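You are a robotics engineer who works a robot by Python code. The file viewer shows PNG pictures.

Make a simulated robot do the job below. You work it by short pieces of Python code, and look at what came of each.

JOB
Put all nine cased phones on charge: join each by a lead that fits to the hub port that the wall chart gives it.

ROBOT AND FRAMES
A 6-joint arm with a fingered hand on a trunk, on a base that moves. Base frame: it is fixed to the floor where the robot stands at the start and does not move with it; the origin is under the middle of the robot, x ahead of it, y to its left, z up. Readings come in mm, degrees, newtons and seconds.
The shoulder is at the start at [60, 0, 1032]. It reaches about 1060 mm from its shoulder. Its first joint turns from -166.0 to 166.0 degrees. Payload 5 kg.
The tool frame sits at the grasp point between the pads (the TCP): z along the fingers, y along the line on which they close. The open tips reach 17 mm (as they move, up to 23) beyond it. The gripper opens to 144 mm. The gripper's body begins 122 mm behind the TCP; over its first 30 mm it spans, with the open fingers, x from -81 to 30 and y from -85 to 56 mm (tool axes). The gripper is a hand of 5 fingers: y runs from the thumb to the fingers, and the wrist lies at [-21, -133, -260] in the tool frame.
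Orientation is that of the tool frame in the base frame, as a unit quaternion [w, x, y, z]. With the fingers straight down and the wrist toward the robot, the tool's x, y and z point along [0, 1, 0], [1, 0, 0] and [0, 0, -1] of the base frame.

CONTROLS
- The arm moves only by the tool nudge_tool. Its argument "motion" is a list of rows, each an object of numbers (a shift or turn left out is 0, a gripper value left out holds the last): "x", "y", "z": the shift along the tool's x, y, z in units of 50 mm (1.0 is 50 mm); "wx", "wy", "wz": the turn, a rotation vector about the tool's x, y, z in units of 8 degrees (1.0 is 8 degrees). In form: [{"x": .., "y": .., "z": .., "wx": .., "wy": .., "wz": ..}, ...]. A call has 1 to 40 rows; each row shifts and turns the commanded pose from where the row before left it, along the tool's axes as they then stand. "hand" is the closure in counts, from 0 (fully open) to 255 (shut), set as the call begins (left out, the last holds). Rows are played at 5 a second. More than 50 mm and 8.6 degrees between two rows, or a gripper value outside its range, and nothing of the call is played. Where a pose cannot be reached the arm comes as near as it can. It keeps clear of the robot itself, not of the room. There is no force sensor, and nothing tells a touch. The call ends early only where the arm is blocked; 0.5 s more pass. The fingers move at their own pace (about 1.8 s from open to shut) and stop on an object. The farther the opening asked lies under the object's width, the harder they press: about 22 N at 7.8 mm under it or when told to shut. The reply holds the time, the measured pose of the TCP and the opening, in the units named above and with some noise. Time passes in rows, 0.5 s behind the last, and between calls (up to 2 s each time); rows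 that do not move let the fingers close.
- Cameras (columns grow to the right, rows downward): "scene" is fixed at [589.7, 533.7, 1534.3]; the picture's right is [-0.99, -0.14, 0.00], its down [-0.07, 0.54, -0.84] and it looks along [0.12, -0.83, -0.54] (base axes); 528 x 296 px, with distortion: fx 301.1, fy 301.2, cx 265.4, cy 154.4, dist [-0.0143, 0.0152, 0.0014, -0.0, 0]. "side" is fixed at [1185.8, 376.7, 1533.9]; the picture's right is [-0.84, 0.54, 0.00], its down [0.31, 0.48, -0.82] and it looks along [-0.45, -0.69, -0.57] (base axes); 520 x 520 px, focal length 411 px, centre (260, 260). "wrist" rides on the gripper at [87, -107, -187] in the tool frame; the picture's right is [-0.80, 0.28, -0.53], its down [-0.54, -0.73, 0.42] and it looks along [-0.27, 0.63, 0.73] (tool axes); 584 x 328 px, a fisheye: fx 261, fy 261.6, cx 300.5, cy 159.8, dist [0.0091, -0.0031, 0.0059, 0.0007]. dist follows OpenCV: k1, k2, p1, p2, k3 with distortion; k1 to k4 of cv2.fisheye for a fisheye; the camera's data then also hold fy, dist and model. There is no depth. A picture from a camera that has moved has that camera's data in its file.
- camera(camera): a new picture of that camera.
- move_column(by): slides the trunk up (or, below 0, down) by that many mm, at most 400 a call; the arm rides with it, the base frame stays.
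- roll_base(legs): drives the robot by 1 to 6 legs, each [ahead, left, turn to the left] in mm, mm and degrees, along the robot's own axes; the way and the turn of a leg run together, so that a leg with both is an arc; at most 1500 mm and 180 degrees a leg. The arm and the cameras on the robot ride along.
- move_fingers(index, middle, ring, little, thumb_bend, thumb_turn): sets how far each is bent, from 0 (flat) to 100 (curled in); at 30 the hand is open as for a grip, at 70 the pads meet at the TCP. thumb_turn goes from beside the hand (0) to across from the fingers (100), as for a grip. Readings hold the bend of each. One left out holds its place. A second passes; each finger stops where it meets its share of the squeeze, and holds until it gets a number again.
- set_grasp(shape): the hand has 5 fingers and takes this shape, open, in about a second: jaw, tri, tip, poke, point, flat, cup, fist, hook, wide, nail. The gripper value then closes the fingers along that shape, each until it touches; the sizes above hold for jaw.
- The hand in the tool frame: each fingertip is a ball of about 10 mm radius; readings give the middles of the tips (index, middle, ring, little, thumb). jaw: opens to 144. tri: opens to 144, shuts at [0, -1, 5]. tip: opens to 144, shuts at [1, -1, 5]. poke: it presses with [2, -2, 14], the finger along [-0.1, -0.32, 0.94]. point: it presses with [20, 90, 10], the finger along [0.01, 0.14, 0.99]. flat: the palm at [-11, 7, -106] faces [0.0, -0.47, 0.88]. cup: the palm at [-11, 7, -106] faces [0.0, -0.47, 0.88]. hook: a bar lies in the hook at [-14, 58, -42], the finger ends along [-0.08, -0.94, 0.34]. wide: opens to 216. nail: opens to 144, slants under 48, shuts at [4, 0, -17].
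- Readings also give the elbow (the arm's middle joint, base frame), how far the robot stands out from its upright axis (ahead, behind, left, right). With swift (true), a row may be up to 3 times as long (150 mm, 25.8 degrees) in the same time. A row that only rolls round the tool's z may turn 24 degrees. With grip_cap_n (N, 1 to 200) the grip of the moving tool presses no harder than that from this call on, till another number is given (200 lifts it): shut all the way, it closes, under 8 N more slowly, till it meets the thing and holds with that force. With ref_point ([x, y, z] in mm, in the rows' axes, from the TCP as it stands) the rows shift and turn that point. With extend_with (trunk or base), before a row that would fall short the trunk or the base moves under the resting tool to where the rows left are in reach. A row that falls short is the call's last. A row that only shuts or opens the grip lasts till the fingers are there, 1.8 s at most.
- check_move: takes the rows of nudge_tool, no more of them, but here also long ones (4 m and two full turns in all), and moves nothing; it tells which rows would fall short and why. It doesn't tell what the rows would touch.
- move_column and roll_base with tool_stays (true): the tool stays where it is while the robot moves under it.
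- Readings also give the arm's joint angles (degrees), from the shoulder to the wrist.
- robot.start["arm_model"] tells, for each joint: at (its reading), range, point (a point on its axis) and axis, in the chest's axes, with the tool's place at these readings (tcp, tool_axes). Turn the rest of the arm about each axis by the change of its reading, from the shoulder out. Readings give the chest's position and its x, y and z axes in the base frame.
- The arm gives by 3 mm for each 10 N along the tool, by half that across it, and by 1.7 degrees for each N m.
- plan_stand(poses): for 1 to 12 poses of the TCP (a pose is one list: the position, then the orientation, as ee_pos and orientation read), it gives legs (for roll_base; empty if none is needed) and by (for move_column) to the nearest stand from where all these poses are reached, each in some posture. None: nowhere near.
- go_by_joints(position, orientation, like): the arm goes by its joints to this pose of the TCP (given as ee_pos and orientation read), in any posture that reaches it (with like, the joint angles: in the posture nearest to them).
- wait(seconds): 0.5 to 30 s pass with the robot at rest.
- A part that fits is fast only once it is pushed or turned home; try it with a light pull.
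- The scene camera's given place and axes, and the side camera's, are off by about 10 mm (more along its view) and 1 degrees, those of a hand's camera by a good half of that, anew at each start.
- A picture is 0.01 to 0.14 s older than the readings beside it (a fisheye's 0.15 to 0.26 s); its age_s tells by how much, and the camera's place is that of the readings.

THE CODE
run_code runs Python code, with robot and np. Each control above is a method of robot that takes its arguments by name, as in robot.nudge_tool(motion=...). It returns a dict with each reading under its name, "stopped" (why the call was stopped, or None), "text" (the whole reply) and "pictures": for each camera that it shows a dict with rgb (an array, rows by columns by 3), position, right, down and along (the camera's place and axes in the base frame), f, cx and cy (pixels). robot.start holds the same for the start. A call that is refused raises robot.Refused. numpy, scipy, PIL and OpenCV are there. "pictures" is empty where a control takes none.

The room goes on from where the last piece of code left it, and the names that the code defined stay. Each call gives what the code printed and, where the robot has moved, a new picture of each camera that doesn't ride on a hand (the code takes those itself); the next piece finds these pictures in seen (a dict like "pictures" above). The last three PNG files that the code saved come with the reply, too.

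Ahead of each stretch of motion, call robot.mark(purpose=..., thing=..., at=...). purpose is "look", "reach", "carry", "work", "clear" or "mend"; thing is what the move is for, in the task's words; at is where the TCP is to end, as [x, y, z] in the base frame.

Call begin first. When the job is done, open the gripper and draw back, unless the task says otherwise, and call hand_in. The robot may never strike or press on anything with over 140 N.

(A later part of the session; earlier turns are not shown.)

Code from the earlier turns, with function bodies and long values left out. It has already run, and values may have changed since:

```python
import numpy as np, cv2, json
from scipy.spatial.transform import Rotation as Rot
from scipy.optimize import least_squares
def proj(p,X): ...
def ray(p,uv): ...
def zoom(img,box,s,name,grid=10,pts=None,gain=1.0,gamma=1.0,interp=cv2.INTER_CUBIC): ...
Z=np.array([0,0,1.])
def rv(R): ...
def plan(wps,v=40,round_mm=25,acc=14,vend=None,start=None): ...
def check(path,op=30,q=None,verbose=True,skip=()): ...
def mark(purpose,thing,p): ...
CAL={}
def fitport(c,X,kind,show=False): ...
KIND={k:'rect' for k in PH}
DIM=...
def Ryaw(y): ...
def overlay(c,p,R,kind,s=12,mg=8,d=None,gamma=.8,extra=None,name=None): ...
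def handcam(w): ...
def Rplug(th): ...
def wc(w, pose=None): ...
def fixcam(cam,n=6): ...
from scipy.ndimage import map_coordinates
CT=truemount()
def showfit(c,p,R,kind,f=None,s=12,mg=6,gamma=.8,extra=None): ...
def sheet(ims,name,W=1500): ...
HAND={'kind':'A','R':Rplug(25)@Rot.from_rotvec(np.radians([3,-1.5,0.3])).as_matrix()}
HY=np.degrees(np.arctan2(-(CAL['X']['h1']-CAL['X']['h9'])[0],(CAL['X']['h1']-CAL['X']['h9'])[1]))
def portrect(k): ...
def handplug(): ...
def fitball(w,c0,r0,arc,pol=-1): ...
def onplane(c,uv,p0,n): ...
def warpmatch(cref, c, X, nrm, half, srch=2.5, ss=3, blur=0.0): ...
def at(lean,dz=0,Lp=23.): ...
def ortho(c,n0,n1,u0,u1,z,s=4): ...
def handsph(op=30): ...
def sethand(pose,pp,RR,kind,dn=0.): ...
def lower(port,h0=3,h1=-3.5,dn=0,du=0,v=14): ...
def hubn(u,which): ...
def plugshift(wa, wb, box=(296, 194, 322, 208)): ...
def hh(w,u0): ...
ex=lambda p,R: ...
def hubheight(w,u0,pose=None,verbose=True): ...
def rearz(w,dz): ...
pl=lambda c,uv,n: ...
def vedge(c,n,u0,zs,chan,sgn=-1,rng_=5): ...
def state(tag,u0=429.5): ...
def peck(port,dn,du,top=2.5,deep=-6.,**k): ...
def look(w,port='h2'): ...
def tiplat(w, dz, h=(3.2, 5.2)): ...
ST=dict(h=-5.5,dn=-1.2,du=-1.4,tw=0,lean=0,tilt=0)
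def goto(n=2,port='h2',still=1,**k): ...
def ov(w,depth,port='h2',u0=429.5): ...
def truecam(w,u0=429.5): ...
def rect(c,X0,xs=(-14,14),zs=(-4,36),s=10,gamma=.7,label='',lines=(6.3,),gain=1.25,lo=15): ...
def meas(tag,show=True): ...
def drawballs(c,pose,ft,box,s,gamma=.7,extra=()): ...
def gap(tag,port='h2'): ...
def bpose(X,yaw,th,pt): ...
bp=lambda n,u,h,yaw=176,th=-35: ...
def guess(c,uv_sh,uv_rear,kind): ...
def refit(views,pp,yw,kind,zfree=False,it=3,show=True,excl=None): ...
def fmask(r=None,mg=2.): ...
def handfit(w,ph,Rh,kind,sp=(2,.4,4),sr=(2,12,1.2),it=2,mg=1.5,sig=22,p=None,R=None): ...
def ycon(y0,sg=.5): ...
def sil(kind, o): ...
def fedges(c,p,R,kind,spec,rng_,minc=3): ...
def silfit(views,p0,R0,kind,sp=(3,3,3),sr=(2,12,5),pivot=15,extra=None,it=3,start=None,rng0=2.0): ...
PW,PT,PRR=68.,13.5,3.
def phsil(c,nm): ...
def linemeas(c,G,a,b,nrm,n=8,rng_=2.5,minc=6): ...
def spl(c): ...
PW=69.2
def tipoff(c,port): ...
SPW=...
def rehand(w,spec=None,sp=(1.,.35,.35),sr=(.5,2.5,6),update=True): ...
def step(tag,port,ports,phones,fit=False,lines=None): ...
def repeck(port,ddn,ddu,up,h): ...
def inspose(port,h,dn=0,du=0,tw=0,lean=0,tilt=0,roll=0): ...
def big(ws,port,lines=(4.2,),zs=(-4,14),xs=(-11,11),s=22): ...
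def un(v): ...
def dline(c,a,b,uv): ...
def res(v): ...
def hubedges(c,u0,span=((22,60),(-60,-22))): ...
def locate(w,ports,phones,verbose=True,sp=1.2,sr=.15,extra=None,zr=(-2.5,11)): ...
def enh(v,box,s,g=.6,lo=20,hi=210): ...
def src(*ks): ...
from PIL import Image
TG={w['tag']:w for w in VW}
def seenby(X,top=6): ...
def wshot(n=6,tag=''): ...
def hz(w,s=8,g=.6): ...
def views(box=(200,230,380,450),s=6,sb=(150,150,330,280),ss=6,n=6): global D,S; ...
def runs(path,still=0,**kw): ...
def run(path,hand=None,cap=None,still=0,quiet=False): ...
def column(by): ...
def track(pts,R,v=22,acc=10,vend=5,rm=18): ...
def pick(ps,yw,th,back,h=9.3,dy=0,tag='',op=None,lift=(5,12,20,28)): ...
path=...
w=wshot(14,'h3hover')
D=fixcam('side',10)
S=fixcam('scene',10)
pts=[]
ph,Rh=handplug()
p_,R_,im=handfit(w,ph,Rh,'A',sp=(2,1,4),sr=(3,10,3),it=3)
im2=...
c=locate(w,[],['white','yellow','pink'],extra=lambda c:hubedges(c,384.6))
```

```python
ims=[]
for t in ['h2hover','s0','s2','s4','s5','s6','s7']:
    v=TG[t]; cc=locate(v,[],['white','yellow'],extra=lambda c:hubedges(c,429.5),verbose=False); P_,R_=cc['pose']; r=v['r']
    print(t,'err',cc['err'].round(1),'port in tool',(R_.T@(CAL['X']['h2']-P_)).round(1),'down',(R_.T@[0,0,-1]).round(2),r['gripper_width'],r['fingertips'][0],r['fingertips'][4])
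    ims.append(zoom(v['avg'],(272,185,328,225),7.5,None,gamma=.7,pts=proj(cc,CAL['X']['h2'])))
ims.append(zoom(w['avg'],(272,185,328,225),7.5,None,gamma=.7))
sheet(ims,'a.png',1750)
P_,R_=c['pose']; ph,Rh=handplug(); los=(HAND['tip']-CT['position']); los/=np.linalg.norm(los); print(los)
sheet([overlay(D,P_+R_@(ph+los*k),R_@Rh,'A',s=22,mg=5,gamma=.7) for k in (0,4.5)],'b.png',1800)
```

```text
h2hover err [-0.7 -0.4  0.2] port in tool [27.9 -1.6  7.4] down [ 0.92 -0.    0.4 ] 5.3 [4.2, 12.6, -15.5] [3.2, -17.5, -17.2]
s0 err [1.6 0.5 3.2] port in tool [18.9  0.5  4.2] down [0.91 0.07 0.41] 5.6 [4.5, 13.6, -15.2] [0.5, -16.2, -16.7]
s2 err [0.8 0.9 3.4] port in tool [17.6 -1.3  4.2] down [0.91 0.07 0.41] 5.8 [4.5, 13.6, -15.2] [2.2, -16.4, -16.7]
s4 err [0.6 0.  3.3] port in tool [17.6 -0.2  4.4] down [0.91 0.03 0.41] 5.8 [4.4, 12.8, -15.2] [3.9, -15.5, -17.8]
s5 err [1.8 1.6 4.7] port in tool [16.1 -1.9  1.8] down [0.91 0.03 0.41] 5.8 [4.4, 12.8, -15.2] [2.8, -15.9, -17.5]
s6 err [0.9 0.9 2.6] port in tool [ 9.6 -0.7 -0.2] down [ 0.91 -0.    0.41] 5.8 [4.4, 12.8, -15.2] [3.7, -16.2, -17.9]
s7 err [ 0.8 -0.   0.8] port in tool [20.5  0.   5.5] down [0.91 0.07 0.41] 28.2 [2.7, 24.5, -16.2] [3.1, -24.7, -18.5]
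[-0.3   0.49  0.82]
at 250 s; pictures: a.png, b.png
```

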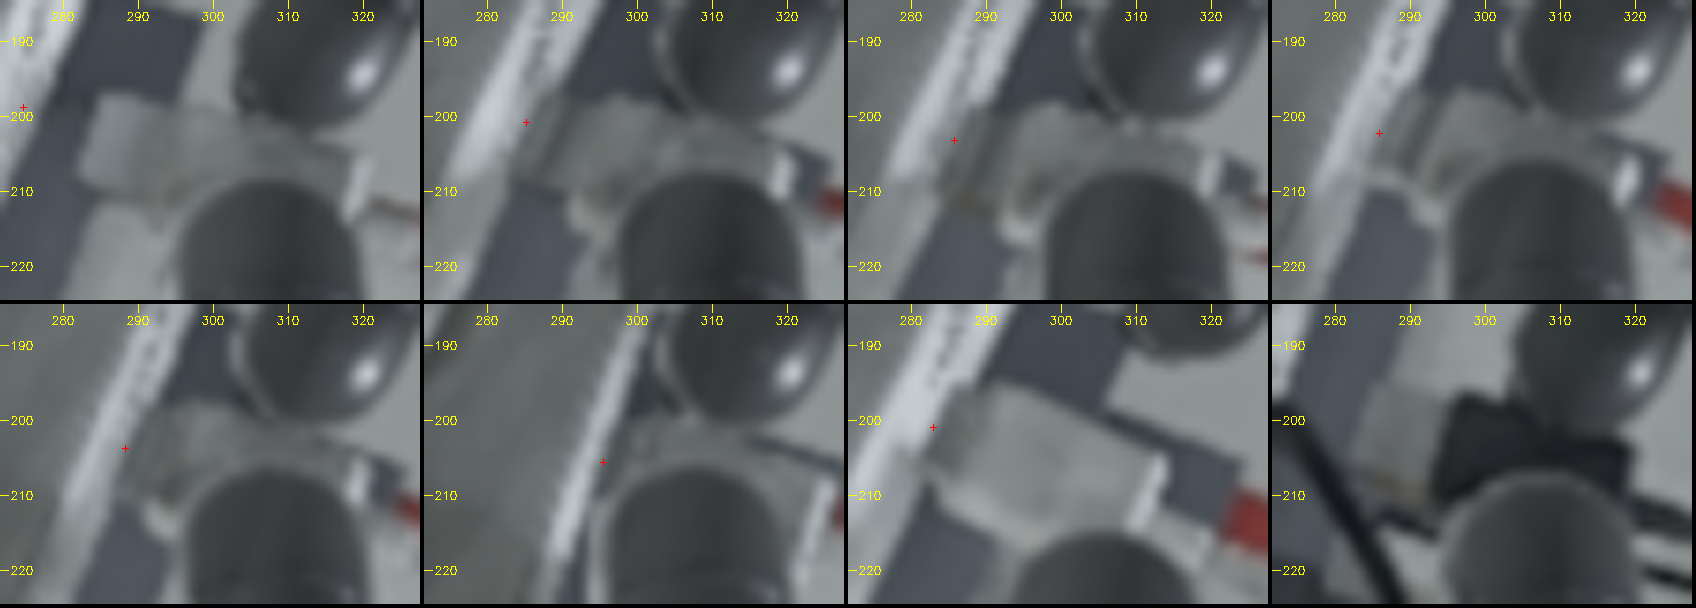

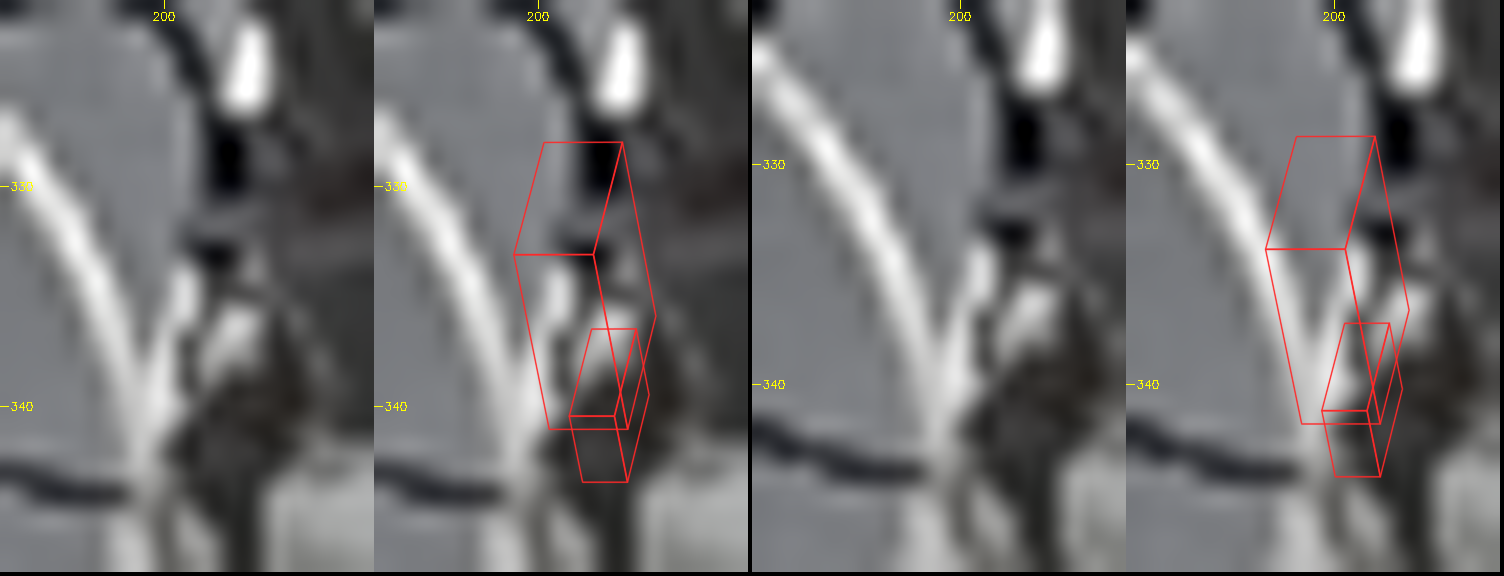

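```python
D=fixcam('side',20)
Rv_=Ryaw(HY)@np.c_[[0,0,-1.],[0,-1.,0],[-1.,0,0]]
im=overlay(D,CAL['X']['h2']+[0,0,.2],Rv_,'A',s=18,mg=20,gamma=.9,extra=[portrect('h1'),portrect('h3'),np.array([[hubn(300,'rear'),300,872],[hubn(500,'rear'),500,872]])])
Image.fromarray(im).save('a.png'); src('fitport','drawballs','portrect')
```

```text
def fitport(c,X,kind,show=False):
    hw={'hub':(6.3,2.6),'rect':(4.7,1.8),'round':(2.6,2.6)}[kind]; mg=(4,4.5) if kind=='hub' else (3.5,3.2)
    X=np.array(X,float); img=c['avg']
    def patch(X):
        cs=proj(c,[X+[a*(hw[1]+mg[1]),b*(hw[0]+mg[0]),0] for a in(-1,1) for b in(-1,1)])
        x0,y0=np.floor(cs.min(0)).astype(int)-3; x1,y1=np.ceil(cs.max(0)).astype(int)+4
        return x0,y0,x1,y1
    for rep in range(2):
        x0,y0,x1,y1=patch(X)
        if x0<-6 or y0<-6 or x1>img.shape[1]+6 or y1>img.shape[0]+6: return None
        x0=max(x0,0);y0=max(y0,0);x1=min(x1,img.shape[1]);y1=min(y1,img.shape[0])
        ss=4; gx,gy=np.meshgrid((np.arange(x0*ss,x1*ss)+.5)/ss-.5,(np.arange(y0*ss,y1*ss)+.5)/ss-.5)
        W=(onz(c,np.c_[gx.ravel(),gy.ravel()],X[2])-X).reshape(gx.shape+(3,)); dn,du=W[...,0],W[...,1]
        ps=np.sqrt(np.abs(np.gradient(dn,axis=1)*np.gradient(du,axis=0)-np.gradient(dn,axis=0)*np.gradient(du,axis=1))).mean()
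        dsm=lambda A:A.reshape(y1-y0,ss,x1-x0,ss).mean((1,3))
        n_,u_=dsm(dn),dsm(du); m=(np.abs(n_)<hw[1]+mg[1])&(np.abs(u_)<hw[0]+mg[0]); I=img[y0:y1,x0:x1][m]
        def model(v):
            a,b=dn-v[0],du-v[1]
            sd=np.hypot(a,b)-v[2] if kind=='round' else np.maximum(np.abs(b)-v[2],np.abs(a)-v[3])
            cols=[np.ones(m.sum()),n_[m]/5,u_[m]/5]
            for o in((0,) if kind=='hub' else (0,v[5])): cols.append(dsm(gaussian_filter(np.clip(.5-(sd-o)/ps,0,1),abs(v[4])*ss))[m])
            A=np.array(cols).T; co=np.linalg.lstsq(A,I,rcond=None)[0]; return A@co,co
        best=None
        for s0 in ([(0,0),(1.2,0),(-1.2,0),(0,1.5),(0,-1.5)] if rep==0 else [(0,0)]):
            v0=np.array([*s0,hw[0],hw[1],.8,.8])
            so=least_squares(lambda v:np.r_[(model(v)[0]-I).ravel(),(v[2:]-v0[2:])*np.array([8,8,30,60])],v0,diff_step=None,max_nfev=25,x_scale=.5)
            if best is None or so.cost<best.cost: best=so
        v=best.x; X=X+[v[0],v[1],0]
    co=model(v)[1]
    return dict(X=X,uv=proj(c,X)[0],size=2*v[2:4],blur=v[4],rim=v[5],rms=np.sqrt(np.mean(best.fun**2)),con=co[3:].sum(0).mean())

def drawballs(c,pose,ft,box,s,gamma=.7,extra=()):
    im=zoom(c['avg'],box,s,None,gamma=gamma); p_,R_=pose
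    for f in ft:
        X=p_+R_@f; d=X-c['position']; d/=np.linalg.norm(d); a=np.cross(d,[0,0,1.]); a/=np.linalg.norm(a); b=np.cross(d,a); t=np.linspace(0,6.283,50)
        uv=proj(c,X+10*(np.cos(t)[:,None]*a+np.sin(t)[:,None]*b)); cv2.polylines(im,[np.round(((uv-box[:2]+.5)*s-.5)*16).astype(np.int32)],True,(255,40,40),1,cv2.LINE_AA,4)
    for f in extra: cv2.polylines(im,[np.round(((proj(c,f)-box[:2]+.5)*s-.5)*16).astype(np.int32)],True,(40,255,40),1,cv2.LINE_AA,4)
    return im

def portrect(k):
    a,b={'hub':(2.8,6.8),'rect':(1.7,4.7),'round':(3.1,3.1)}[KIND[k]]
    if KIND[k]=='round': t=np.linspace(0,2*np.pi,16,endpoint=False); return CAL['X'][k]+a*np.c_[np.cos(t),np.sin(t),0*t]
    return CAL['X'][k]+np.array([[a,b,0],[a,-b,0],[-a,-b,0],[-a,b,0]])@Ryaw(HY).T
at 250 s; pictures: a.png
```

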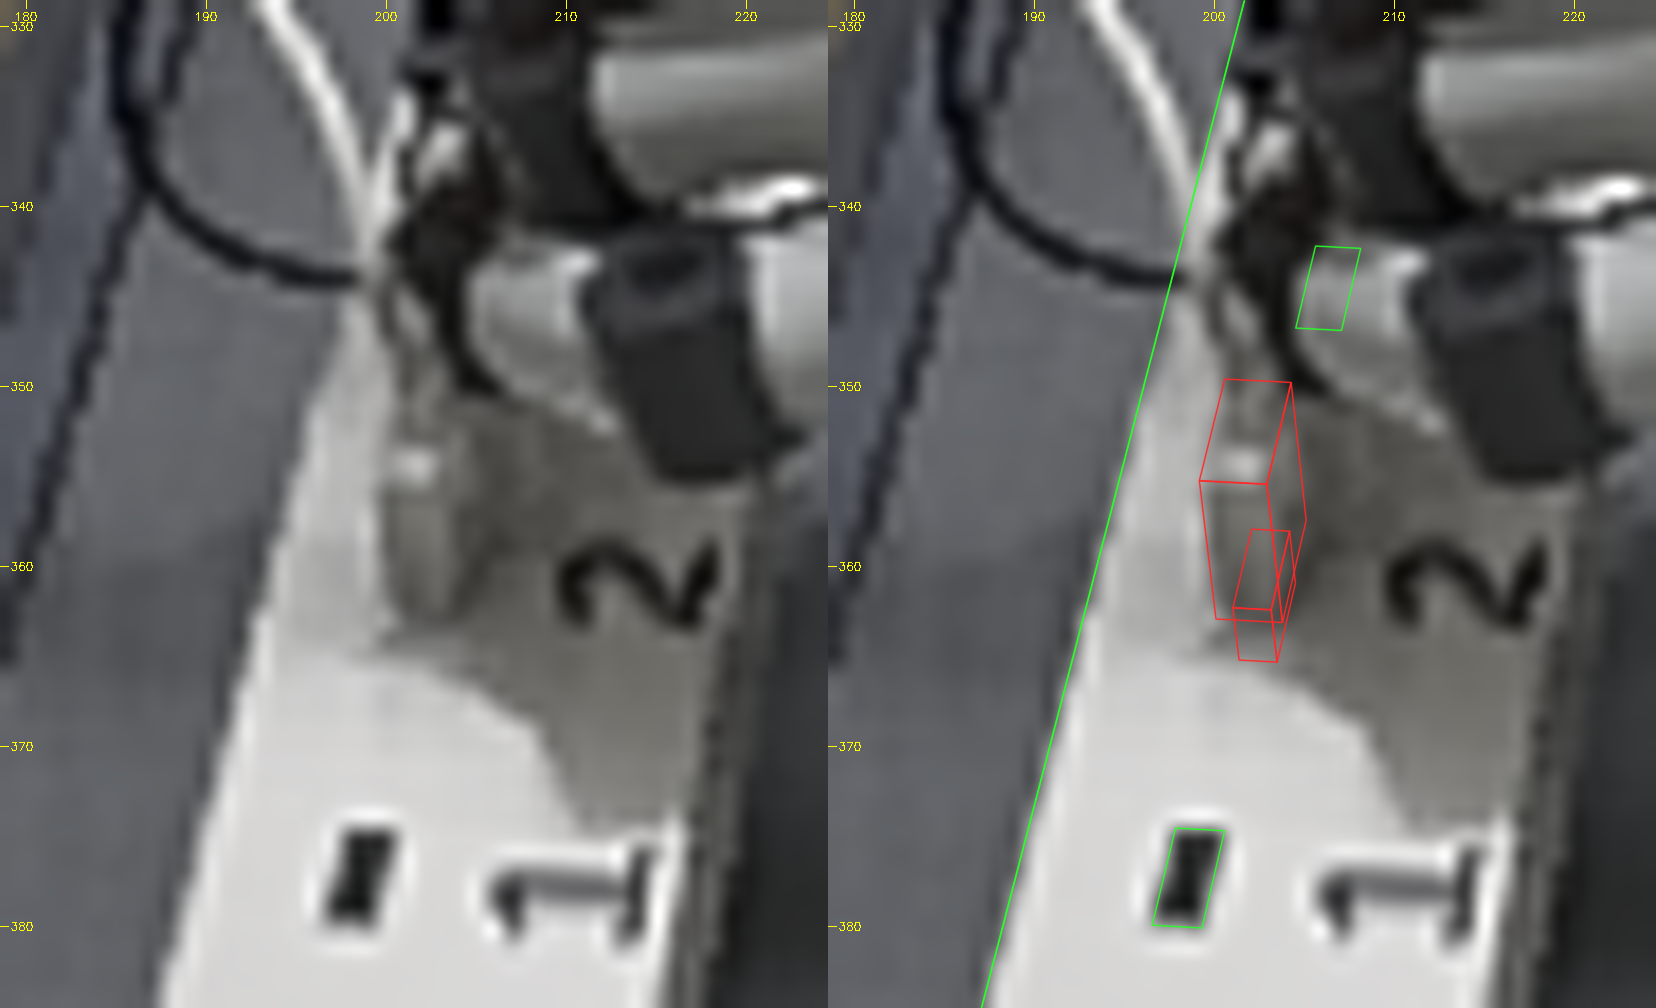

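```python
ph,Rh=handplug(); Rh=Rplug(25)@Rot.from_rotvec(np.radians([.5,0,0])).as_matrix()
def wfit(w,tip,Rh,spec,sp=(1,.3,.6),sr=(.5,.3,6)):
    k=HAND['kind']; HAND['tip']=np.array(tip,float); HAND['R']=Rh; return rehand(w,spec,sp=sp,sr=sr)
SPA=[('mF',.15,.85,0),('mN',.15,.85,0),('mE',.1,.9,0),('bF',.72,.92,0),('bF',.06,.16,0),('bN',.82,.93,0)]
im=wfit(w,HAND['tip'],Rh,SPA); tipoff(c,'h3')
ERR=c['err'].copy(); print(ERR)
def ip(port,h,dn=0,du=0,**k): return inspose(port,h-ERR[2],dn-ERR[0],du-ERR[1],**k)
path=plan([ip('h3',14,-1,-16),ip('h3',9,-1,-27),ip('h3',4.2,0,-22),ip('h3',3.2,0,-10),ip('h3',3.,0,0)],v=8,round_mm=4,acc=5,vend=3)
check(path,14); run(path,still=1); ST.update(h=3-ERR[2],dn=-ERR[0],du=-ERR[1])
w=wshot(14,'h3low'); D=fixcam('side',14)
sheet([enh(w,(240,160,350,260),9,g=.7),zoom(D['avg'],(178,315,222,365),18,None,gamma=.7)],'a.png',1800)
```

```text
rehand [-0.11  0.04  0.04 -0.06 -0.05 -0.17  0.2 ] [{'mF': (6, 0.13), 'mN': (3, -0.12), 'mE': (8, -0.01), 'bF': (8, -0.04), 'bN': (3, 0.33)}] tip [21.68 -2.25  0.8 ] rot [ 0.4  4.9 -0.2]
tip-socket [ 4.75  2.72 12.12] lat 0.02 along 5.48 plug rot [3.  0.6 0.2]
[ 1.56  0.65 -1.68]
rows 9 ikerr 0.0 qend [ 28.  19. 129. -30. -52. -38.] qmin [ 28.  17. 128. -34. -53. -38.] qmax [ 31.  19. 130. -30. -52. -35.] dq [1. 1. 1. 1. 1. 1.]
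  clear {'table': (32.0, 76, 7), 'hub': (12.6, 14, 7), 'front': (61.7, 0, 0), 'rack': (55.8, 0, 0), 'plate': (52.4, 0, 7)}
t 251.8 at [873.13 386.59 893.9 ] err [ 0.79  0.3  -2.77] rot [-0.12  0.49 -0.28] w 6.8 tips [4.8, 12.1, -15.2] [3.4, -17.7, -18.2] q [ 28.  19. 129. -29. -51. -38.] cz 1032.1
at 252 s; pictures: scene, side, a.png
```

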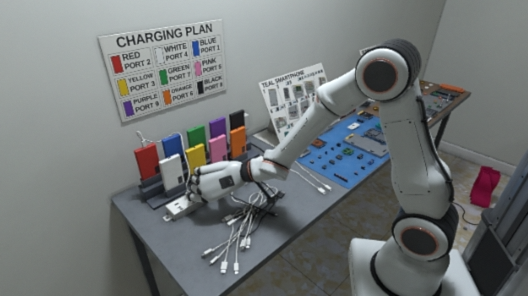

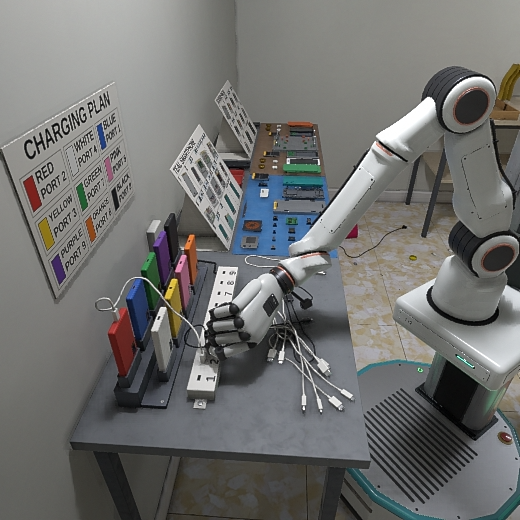

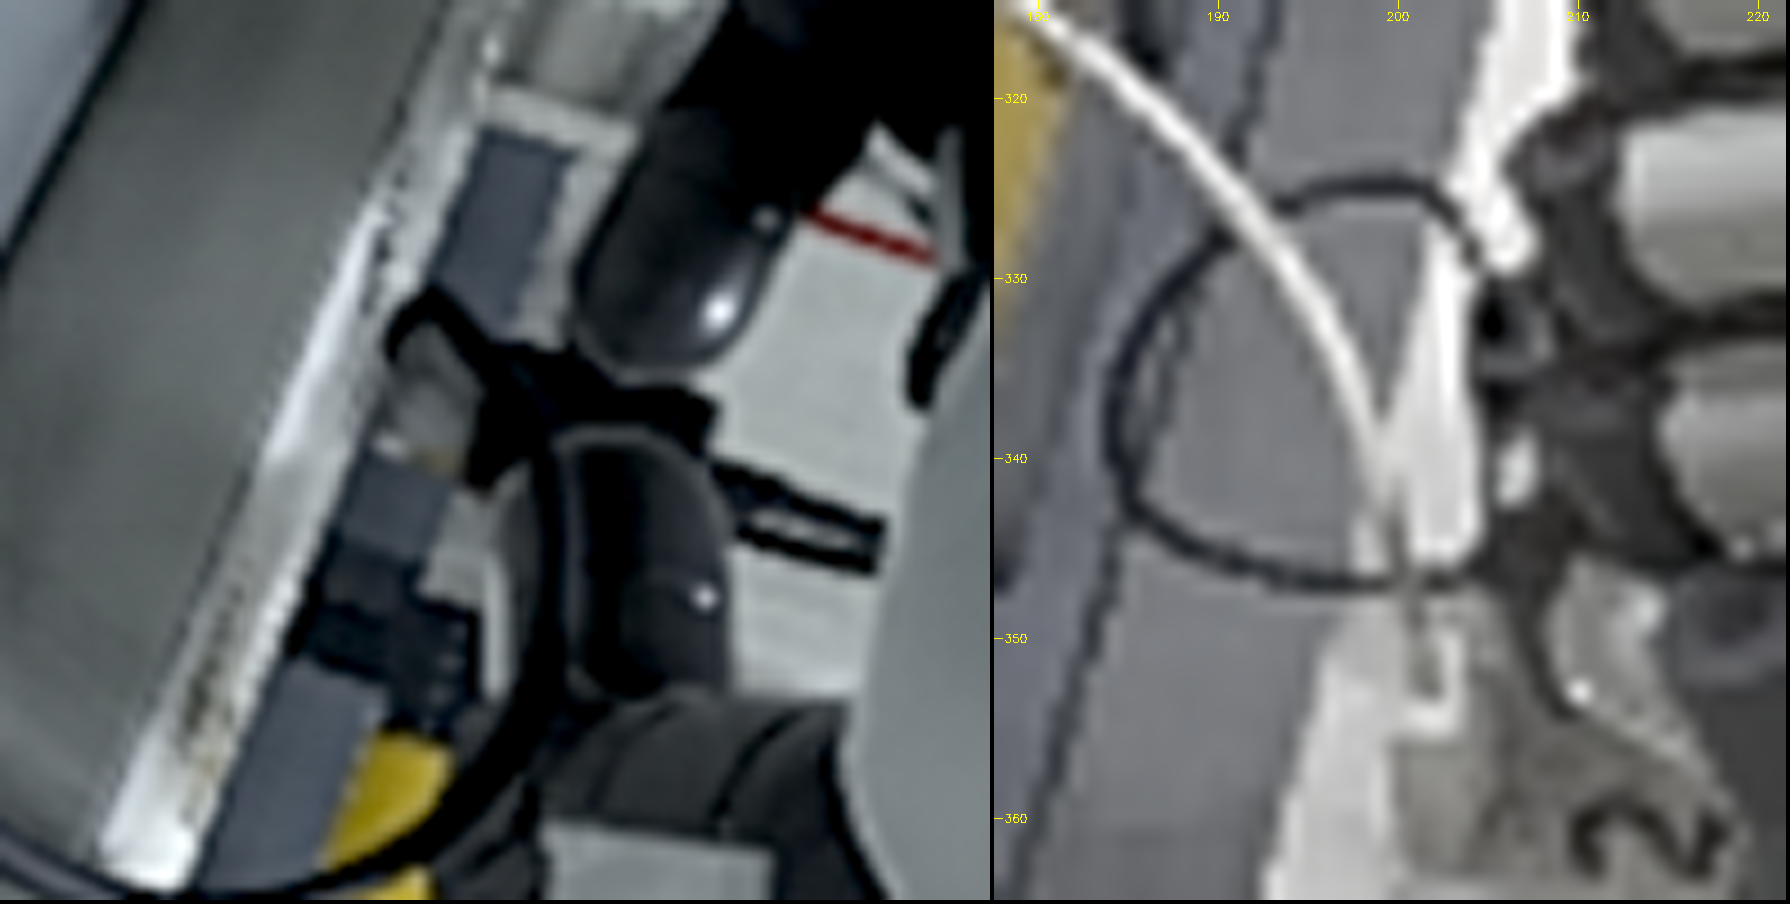

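```python
def lochub(w,port,phones=('white','yellow','pink'),verbose=True,ports=()):
    return locate(w,list(ports),list(phones),extra=lambda c:hubedges(c,CAL['X'][port][1]),verbose=verbose)
c=lochub(w,'h3'); tipoff(c,'h3')
def joint(w,c,D,specW,specD,sp=(1.5,1.5,1.5),sr=(.7,3,3),update=True,show=True):
    k=HAND['kind']; P_,R_=c['pose']; ph,Rh=handplug()
    p,R,info,F=silfit([(c,specW,.25),(D,specD,.3)],P_+R_@ph,R_@Rh,k,sp=sp,sr=sr,pivot=16,rng0=1.8)
    if update: HAND['R']=R_.T@R; HAND['tip']=R_.T@(p+R[:,0]*DIM[k]['l']-P_)
    print('joint',info['v'],'sd',info['sd'][:6],info['res'],'tip',HAND['tip'].round(2),'rot',np.degrees(rv(Rplug(20).T@HAND['R'])).round(1))
    return [showfit(c,p,R,k,F[0],s=14,mg=7),showfit(D,p,R,k,F[1],s=24,mg=5)]
ims=joint(w,c,D,[('mN',.15,.85,0),('bF',.5,.6,0),('bF',.06,.16,0),('bN',.82,.93,0),('mE',.5,.9,0)],[('bB',.1,.75,-1),('rB',.2,.8,-1)])
tipoff(c,'h3'); sheet(ims,'a.png',1700)
```

```text
loc-cmd [ 0.81  0.16 -1.74] [ 0.03  0.27 -0.1 ] read-cmd [-0.04  0.22 -3.  ] sd [0.73 1.2  0.18] {} {'yellowT': -0.1, 'hubT0': 0.2, 'hubT1': -0.1}
tip-socket [-0.85 -0.46  2.98] lat 0.01 along -0.96 plug rot [ 0.   0.3 -0.1]
joint [ 1.04  1.12  0.64 -0.09 -3.89  0.37  0.04 -0.01] sd [0.2  0.25 0.37 0.7  1.49 1.02] [{'mN': (5, -0.18), 'bF': (6, -0.21), 'bN': (3, 0.6), 'mE': (4, 0.16)}, {'bB': (5, -0.12), 'rB': (2, 0.47)}] tip [23.56 -3.51 -0.91] rot [0.4 1.1 0.2]
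tip-socket [-3.2  -1.72  2.  ] lat 0.06 along -3.63 plug rot [-0.3  4.2 -0. ]
at 252 s; pictures: a.png
```

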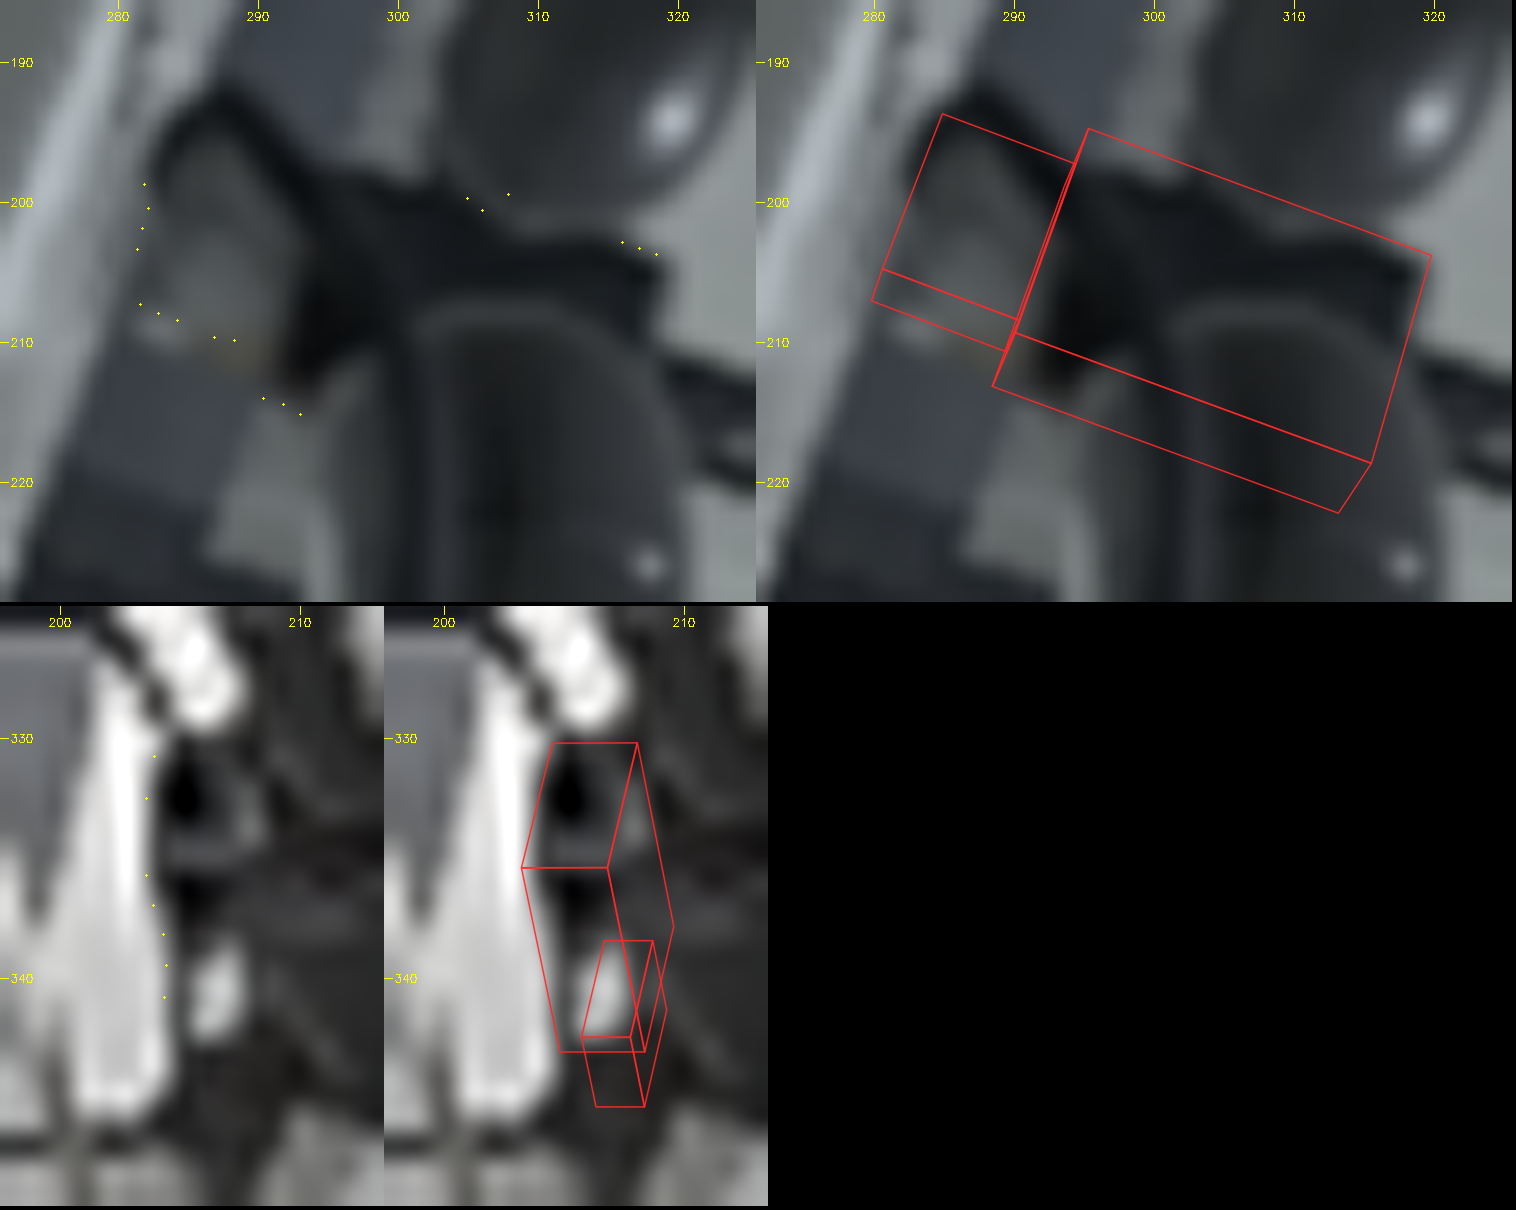

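```python
def phedges(c,nm,z0,z1):
    E=phsil(c,nm); out={}
    for k in 'LR':
        a,b,m=E[k]; out[nm+k]=(np.r_[a[:2],z0],np.r_[b[:2],z1],m)
    return out
def plugedges(c,port,kind='A'):
    p=CAL['X'][port]+[0,0,.2]; E=sil(kind,Rv_.T@(c['position']-p)); out={}
    for k,sg in(('bF',1),('bN',-1)):
        a,b=E[k]; A_=p+Rv_@(a*.9+b*.1); B_=p+Rv_@(a*.15+b*.85); los=p-c['position']; los[2]=0; los/=np.linalg.norm(los); out[port+k]=(A_,B_,sg*np.array([-los[1],los[0],0]))
    return out
def drawE(c,E,box,s,name=None,g=.7):
    im=enh(c,box,s,g=g).copy()
    for k,(a,b,m) in E.items():
        uv=proj(c,np.linspace(a,b,12))
        for q in uv: cv2.circle(im,tuple(np.round((q-box[:2]+.5)*s-.5).astype(int).tolist()),1,(255,0,0),-1)
    if name: Image.fromarray(im).save(name)
    return im
E={}
for nm in('white','yellow','pink'): E.update(phedges(c,nm,895,985))
for nm in('red','blue','green'): E.update(phedges(c,nm,930,1020))
E.update(plugedges(c,'h2'))
for k in('h1','h3','h4','h5'): E[k]=(CAL['X'][k]+[0,6.5,0],CAL['X'][k]-[0,6.5,0],Z)
drawE(c,E,(200,100,420,328),6,'a.png')
```

```text
at 252 s; pictures: a.png
```

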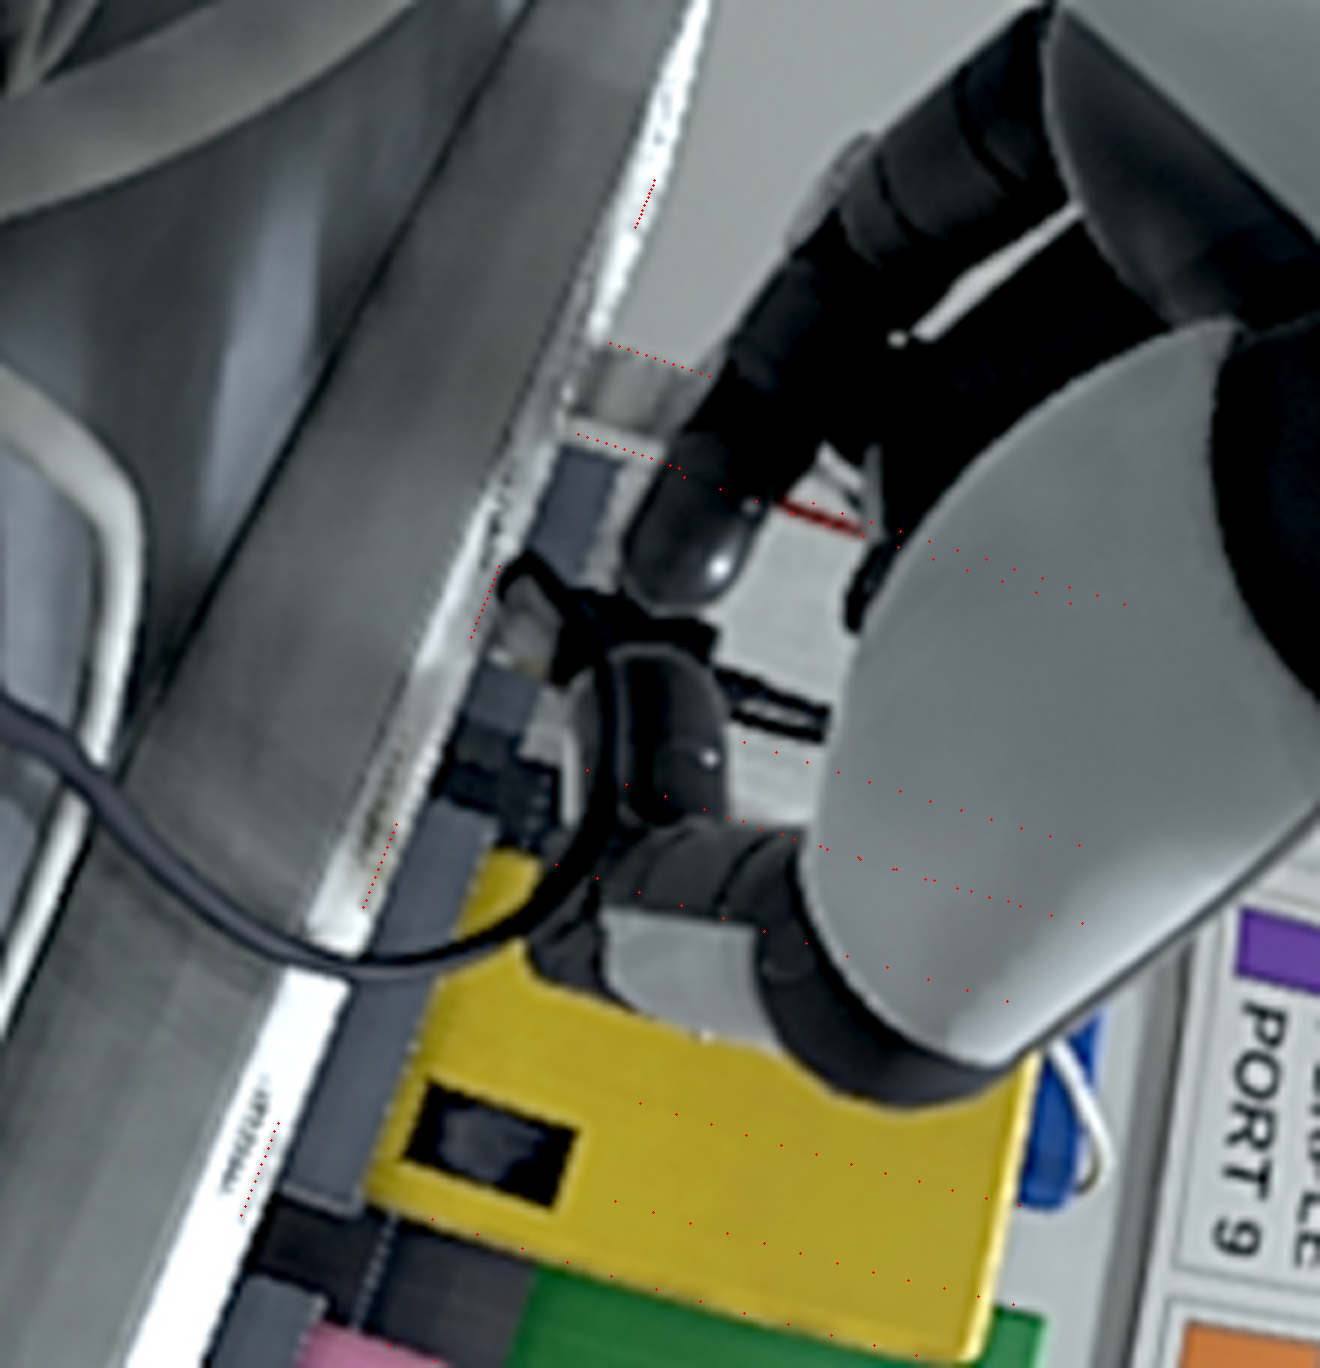

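```python
HM=np.zeros((328,584),np.uint8)
for poly in ([(301,196),(308,176),(319,158),(333,130),(344,120),(372,98),(420,60),(584,0),(584,200),(420,236),(372,277),(352,287),(336,283),(329,278),(300,269),(284,263),(285,245),(290,235),(291,213),(300,204)],):
    cv2.fillPoly(HM,[np.array(poly,np.int32)],1)
HM2=np.zeros_like(HM); cv2.fillPoly(HM2,[np.array([(272,188),(325,195),(345,230),(272,222)],np.int32)],1); HM|=HM2
PHS={k:(CAL['X'][k]+[-PT/2-.6,-PW/2-.4,-160],CAL['X'][k]+[PT/2+.6,PW/2+.4,.3]) for k in('red','blue','green','purple','black','white','yellow','pink','orange')}
def occl(c,X,skip):
    o=c['position']; d=X-o; hit=np.zeros(len(X),bool)
    bs=[b for k,b in PHS.items() if k!=skip]+[(np.array([830,85,842.]),np.array([884,503,871.5]))]
    for a,b in bs:
        with np.errstate(divide='ignore',invalid='ignore'):
            t0=(a-o)/d; t1=(b-o)/d
        tn=np.minimum(t0,t1).max(1); tf=np.maximum(t0,t1).min(1); hit|=(tn<tf)&(tn<.999)&(tf>0)
    return hit
PLUGGED={'h2':'A','red':'C'}
def landm(c,u0=None):
    E={}
    for nm in PHS:
        zt=CAL['X'][nm][2]; e=phedges(c,nm,zt-103,zt-7)
        for k,(a,b,m) in e.items():
            E[k+'0']=(a,(a+b)/2,m,nm); E[k+'1']=((a+b)/2,b,m,nm)
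        a,b,m=phsil(c,nm)['T']; E[nm+'T']=(a-[0,0,.9],b-[0,0,.9],m,nm)
    for k in PLUGGED:
        if k[0]=='h' and k!=u0:
            for kk,v in plugedges(c,k).items(): E[kk]=(*v,None)
    if c['position'][2]>880:
        for u in(100,180,260,340,420): E['hub%d'%u]=(np.array([hubn(u,'rear'),u,872.]),np.array([hubn(u+75,'rear'),u+75,872.]),np.array([0,0,1.]),None)
    return E
def lmeas(c,G,a,b,nrm,skip,rng_,minc=6,n=12):
    X=np.linspace(a,b,n); uv=proj(c,X); ok=(uv[:,0]>60)&(uv[:,0]<530)&(uv[:,1]>5)&(uv[:,1]<322)&((X-c['position'])@c['along']>0)
    if ok.sum()<4: return []
    iu=np.clip(np.round(uv).astype(int),0,[583,327]); ok&=HM[iu[:,1],iu[:,0]]==0; ok&=~occl(c,X+nrm*1.,skip)
    if ok.sum()<4: return []
    X=X[ok]; u0=uv[ok]; tg=proj(c,X+(b-a)*.02)-u0; tg/=np.linalg.norm(tg,axis=1,keepdims=True); nr=np.c_[-tg[:,1],tg[:,0]]; sc=((proj(c,X+nrm)-u0)*nr).sum(1); nr*=np.sign(sc)[:,None]
    s=np.arange(-rng_,rng_+.01,.05)
    def pr(off): 
        P=u0[:,None,None]+(s+off)[None,:,None,None]*nr[:,None,None]+np.array([-1,0,1.])[None,None,:,None]*tg[:,None,None]
        return np.array([map_coordinates(g,[P[...,1],P[...,0]],order=3,mode='nearest',prefilter=False).mean(2) for g in G])
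    gr=np.sqrt(((pr(.6)-pr(-.6))**2).mean(0)); out=[]
    for j in range(len(X)):
        i=gr[j].argmax()
        if 0<i<len(s)-1 and gr[j,i]>minc: out.append((X[j],u0[j]+s[i]*nr[j],nr[j],s[i]))
    if len(out)<4: return []
    md=np.median([x[3] for x in out]); out=[x for x in out if abs(x[3]-md)<.4]
    return out if len(out)>=4 else []
def loc2(w,port=None,e0=None,verbose=True,sp=1.0,sr=.15,ports=()):
    p0,R0=w['cmd']; pm,Rm=wc(w)['pose']; pc=pm+np.array([.8,.2,1.]) if e0 is None else p0+e0; Rc=Rot.from_matrix([R0,Rm,Rm]).mean().as_matrix()
    un=lambda v:(pc+v[:3],Rot.from_rotvec(np.radians(v[3:])).as_matrix()@Rc); v=np.zeros(6); c=wc(w,un(v)); G=spl(c); ob={}
    rob=lambda r:np.sign(r)*np.sqrt(np.log1p(r*r/4)*4)
    for rep in range(3):
        L={}
        for k,(a,b,m,sk) in landm(c,port).items():
            o=lmeas(c,G,a,b,m,sk,(3.2,2.,1.4)[rep])
            if o: L[k]=[np.array([x[i] for x in o]) for i in range(3)]
        if rep==1:
            for k in ports:
                f=fitport(c,CAL['X'][k],KIND[k])
                if f is not None: ob[k]=f
        X=np.array([CAL['X'][k] for k in ob]).reshape(-1,3); uv=np.array([ob[k]['uv'] for k in ob]).reshape(-1,2)
        def lres(c): return np.array([np.mean(((proj(c,o[0])-o[1])*o[2]).sum(1)) for o in L.values()])
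        def res(v,k=1):
            c=wc(w,un(v)); return np.r_[rob(((proj(c,X)-uv)/.2/k).ravel()) if len(X) else [],rob(lres(c)/.3/k),v[:3]/sp*[1,1,.5],v[3:]/sr]
        for k in((5,2) if rep==0 else (2,1)): so=least_squares(res,v+1e-3,args=(k,)); v=so.x
        c=wc(w,un(v))
    c['err']=c['pose'][0]-p0; c['sd']=np.sqrt(np.diag(np.linalg.inv(so.jac.T@so.jac)))[:3]
    if verbose: print('loc-cmd',c['err'],np.degrees(rv(c['pose'][1]@R0.T)),'read-cmd',pm-p0,'sd',c['sd'],{k:round(float(e),1) for k,e in zip(L,lres(c))},{k:e.round(1).tolist() for k,e in zip(ob,(proj(c,X)-uv) if len(X) else [])})
    return c
c0=loc2(TG['h3hover'],'h3'); c=loc2(w,'h3')
HAND['tip']=np.array([21.68,-2.25,.8]); HAND['R']=Rplug(25)@Rot.from_rotvec(np.radians([.4,0,-.2])).as_matrix(); ph,Rh=handplug()
sheet([overlay(handcam(TG['h3hover']),ph,Rh,'A',s=14,mg=6,gamma=.6),overlay(handcam(w),ph,Rh,'A',s=14,mg=6,gamma=.6),overlay(D,c['pose'][0]+c['pose'][1]@ph,c['pose'][1]@Rh,'A',s=22,mg=4)],'a.png',1500)
tipoff(c,'h3')
```

```text
loc-cmd [ 0.67  0.68 -1.59] [0.16 0.53 0.12] read-cmd [-0.35 -0.5  -2.5 ] sd [0.44 0.28 0.17] {'yellowR0': 0.0, 'yellowR1': 0.0, 'yellowT': -0.4, 'h2bF': -0.0, 'h2bN': -0.3, 'hub260': 0.1, 'hub340': 0.1, 'hub420': 0.1} {}
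loc-cmd [ 0.51  0.99 -1.77] [-0.    0.23 -0.13] read-cmd [-0.04  0.22 -3.  ] sd [0.5  0.29 0.17] {'blueT': 0.8, 'yellowR0': -0.0, 'yellowR1': 0.0, 'yellowT': -0.2, 'h2bF': -0.4, 'h2bN': -0.7, 'hub260': -0.0, 'hub340': -0.1, 'hub420': 0.1} {}
tip-socket [-1.13  0.36  2.94] lat 0.86 along -0.82 plug rot [ 0.   0.2 -0.1]
at 252 s; pictures: a.png
```

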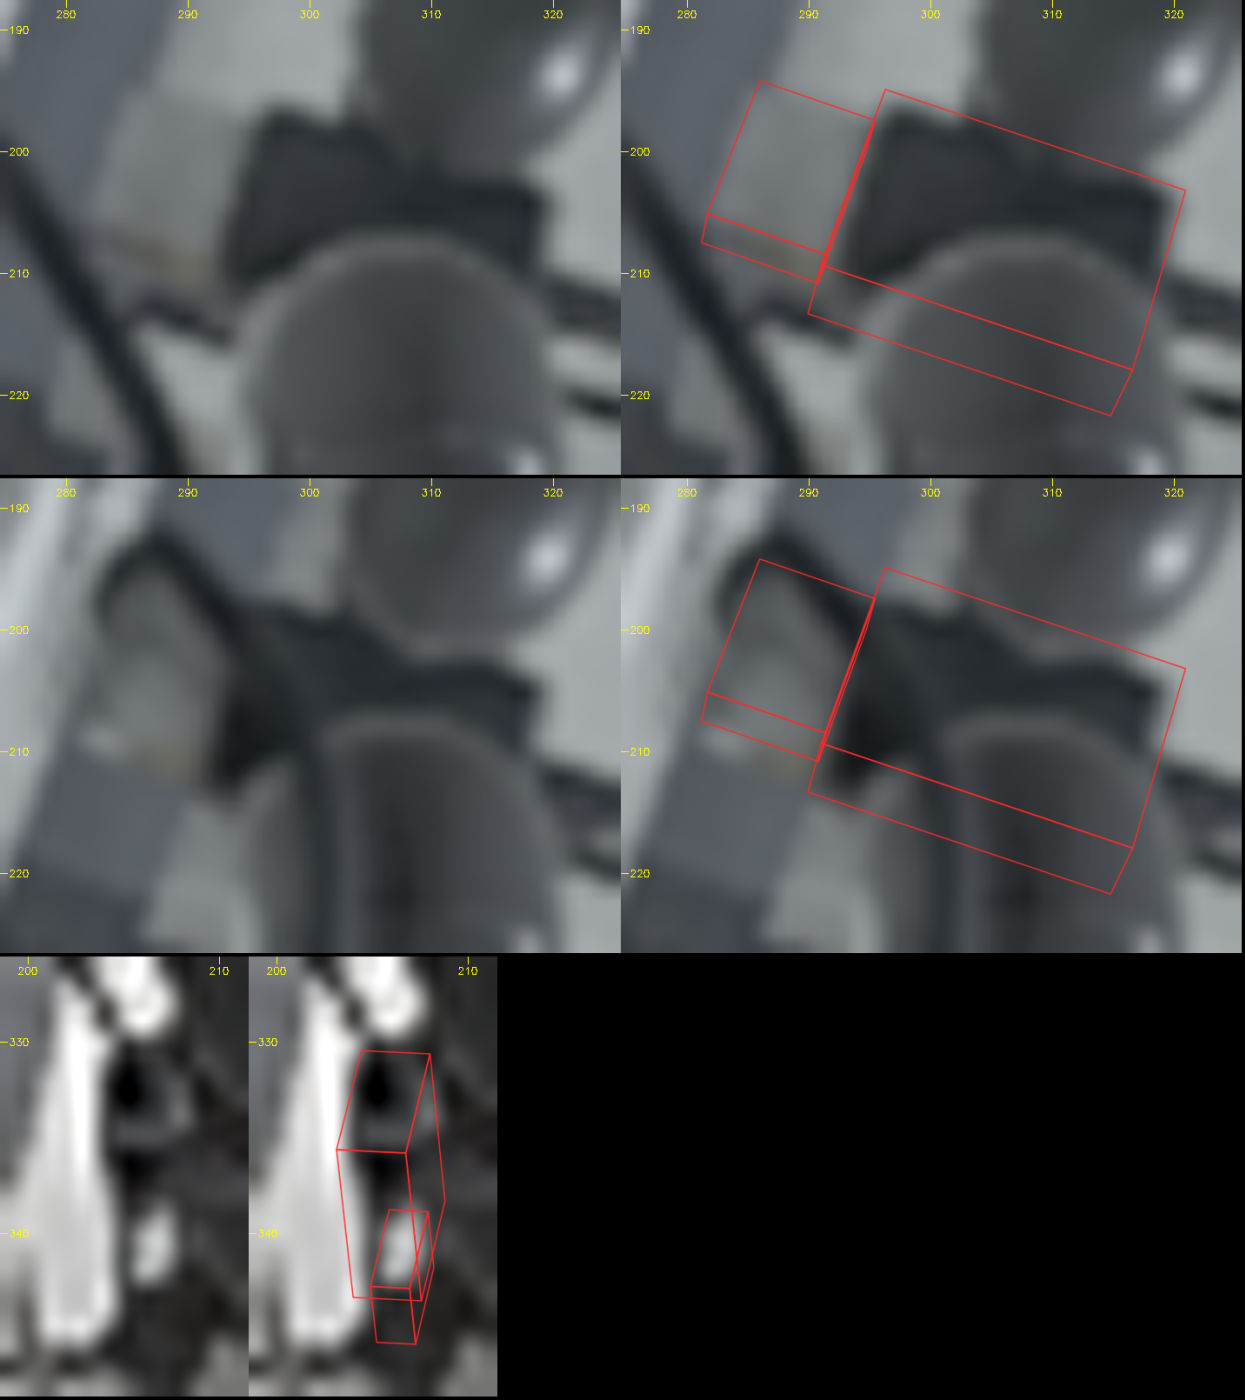

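```python
def Dsh(D,du=.3,dv=0.):
    d=dict(D); d['cx']=D['cx']+du; d['cy']=D['cy']+dv; return d
HAND['tip']=HAND['tip']+np.array([.2,-1.1,.6])
ims=joint(w,c,Dsh(D),[('mN',.5,.9,1),('bF',.72,.8,-1),('bF',.05,.15,-1),('bN',.84,.94,-1),('bR',.05,.35,-1)],[('bB',.12,.8,-1)],sp=(1,1,1),sr=(.5,1.2,2))
tipoff(c,'h3'); sheet(ims,'a.png',1700)
```

```text
joint [-0.01 -0.07  0.69 -0.02  0.32  2.4  -0.08 -0.04] sd [0.16 0.24 0.37 0.5  1.05 0.79] [{'mN': (4, 0.15), 'bF': (5, -0.02), 'bN': (3, -0.36), 'bR': (4, -0.0)}, {'bB': (5, -0.04)}] tip [22.09 -4.33  0.89] rot [0.5 5.3 2.2]
tip-socket [-1.23 -1.71  2.54] lat -0.91 along -1.9 plug rot [-2.4 -0.1 -0.1]
at 252 s; pictures: a.png
```

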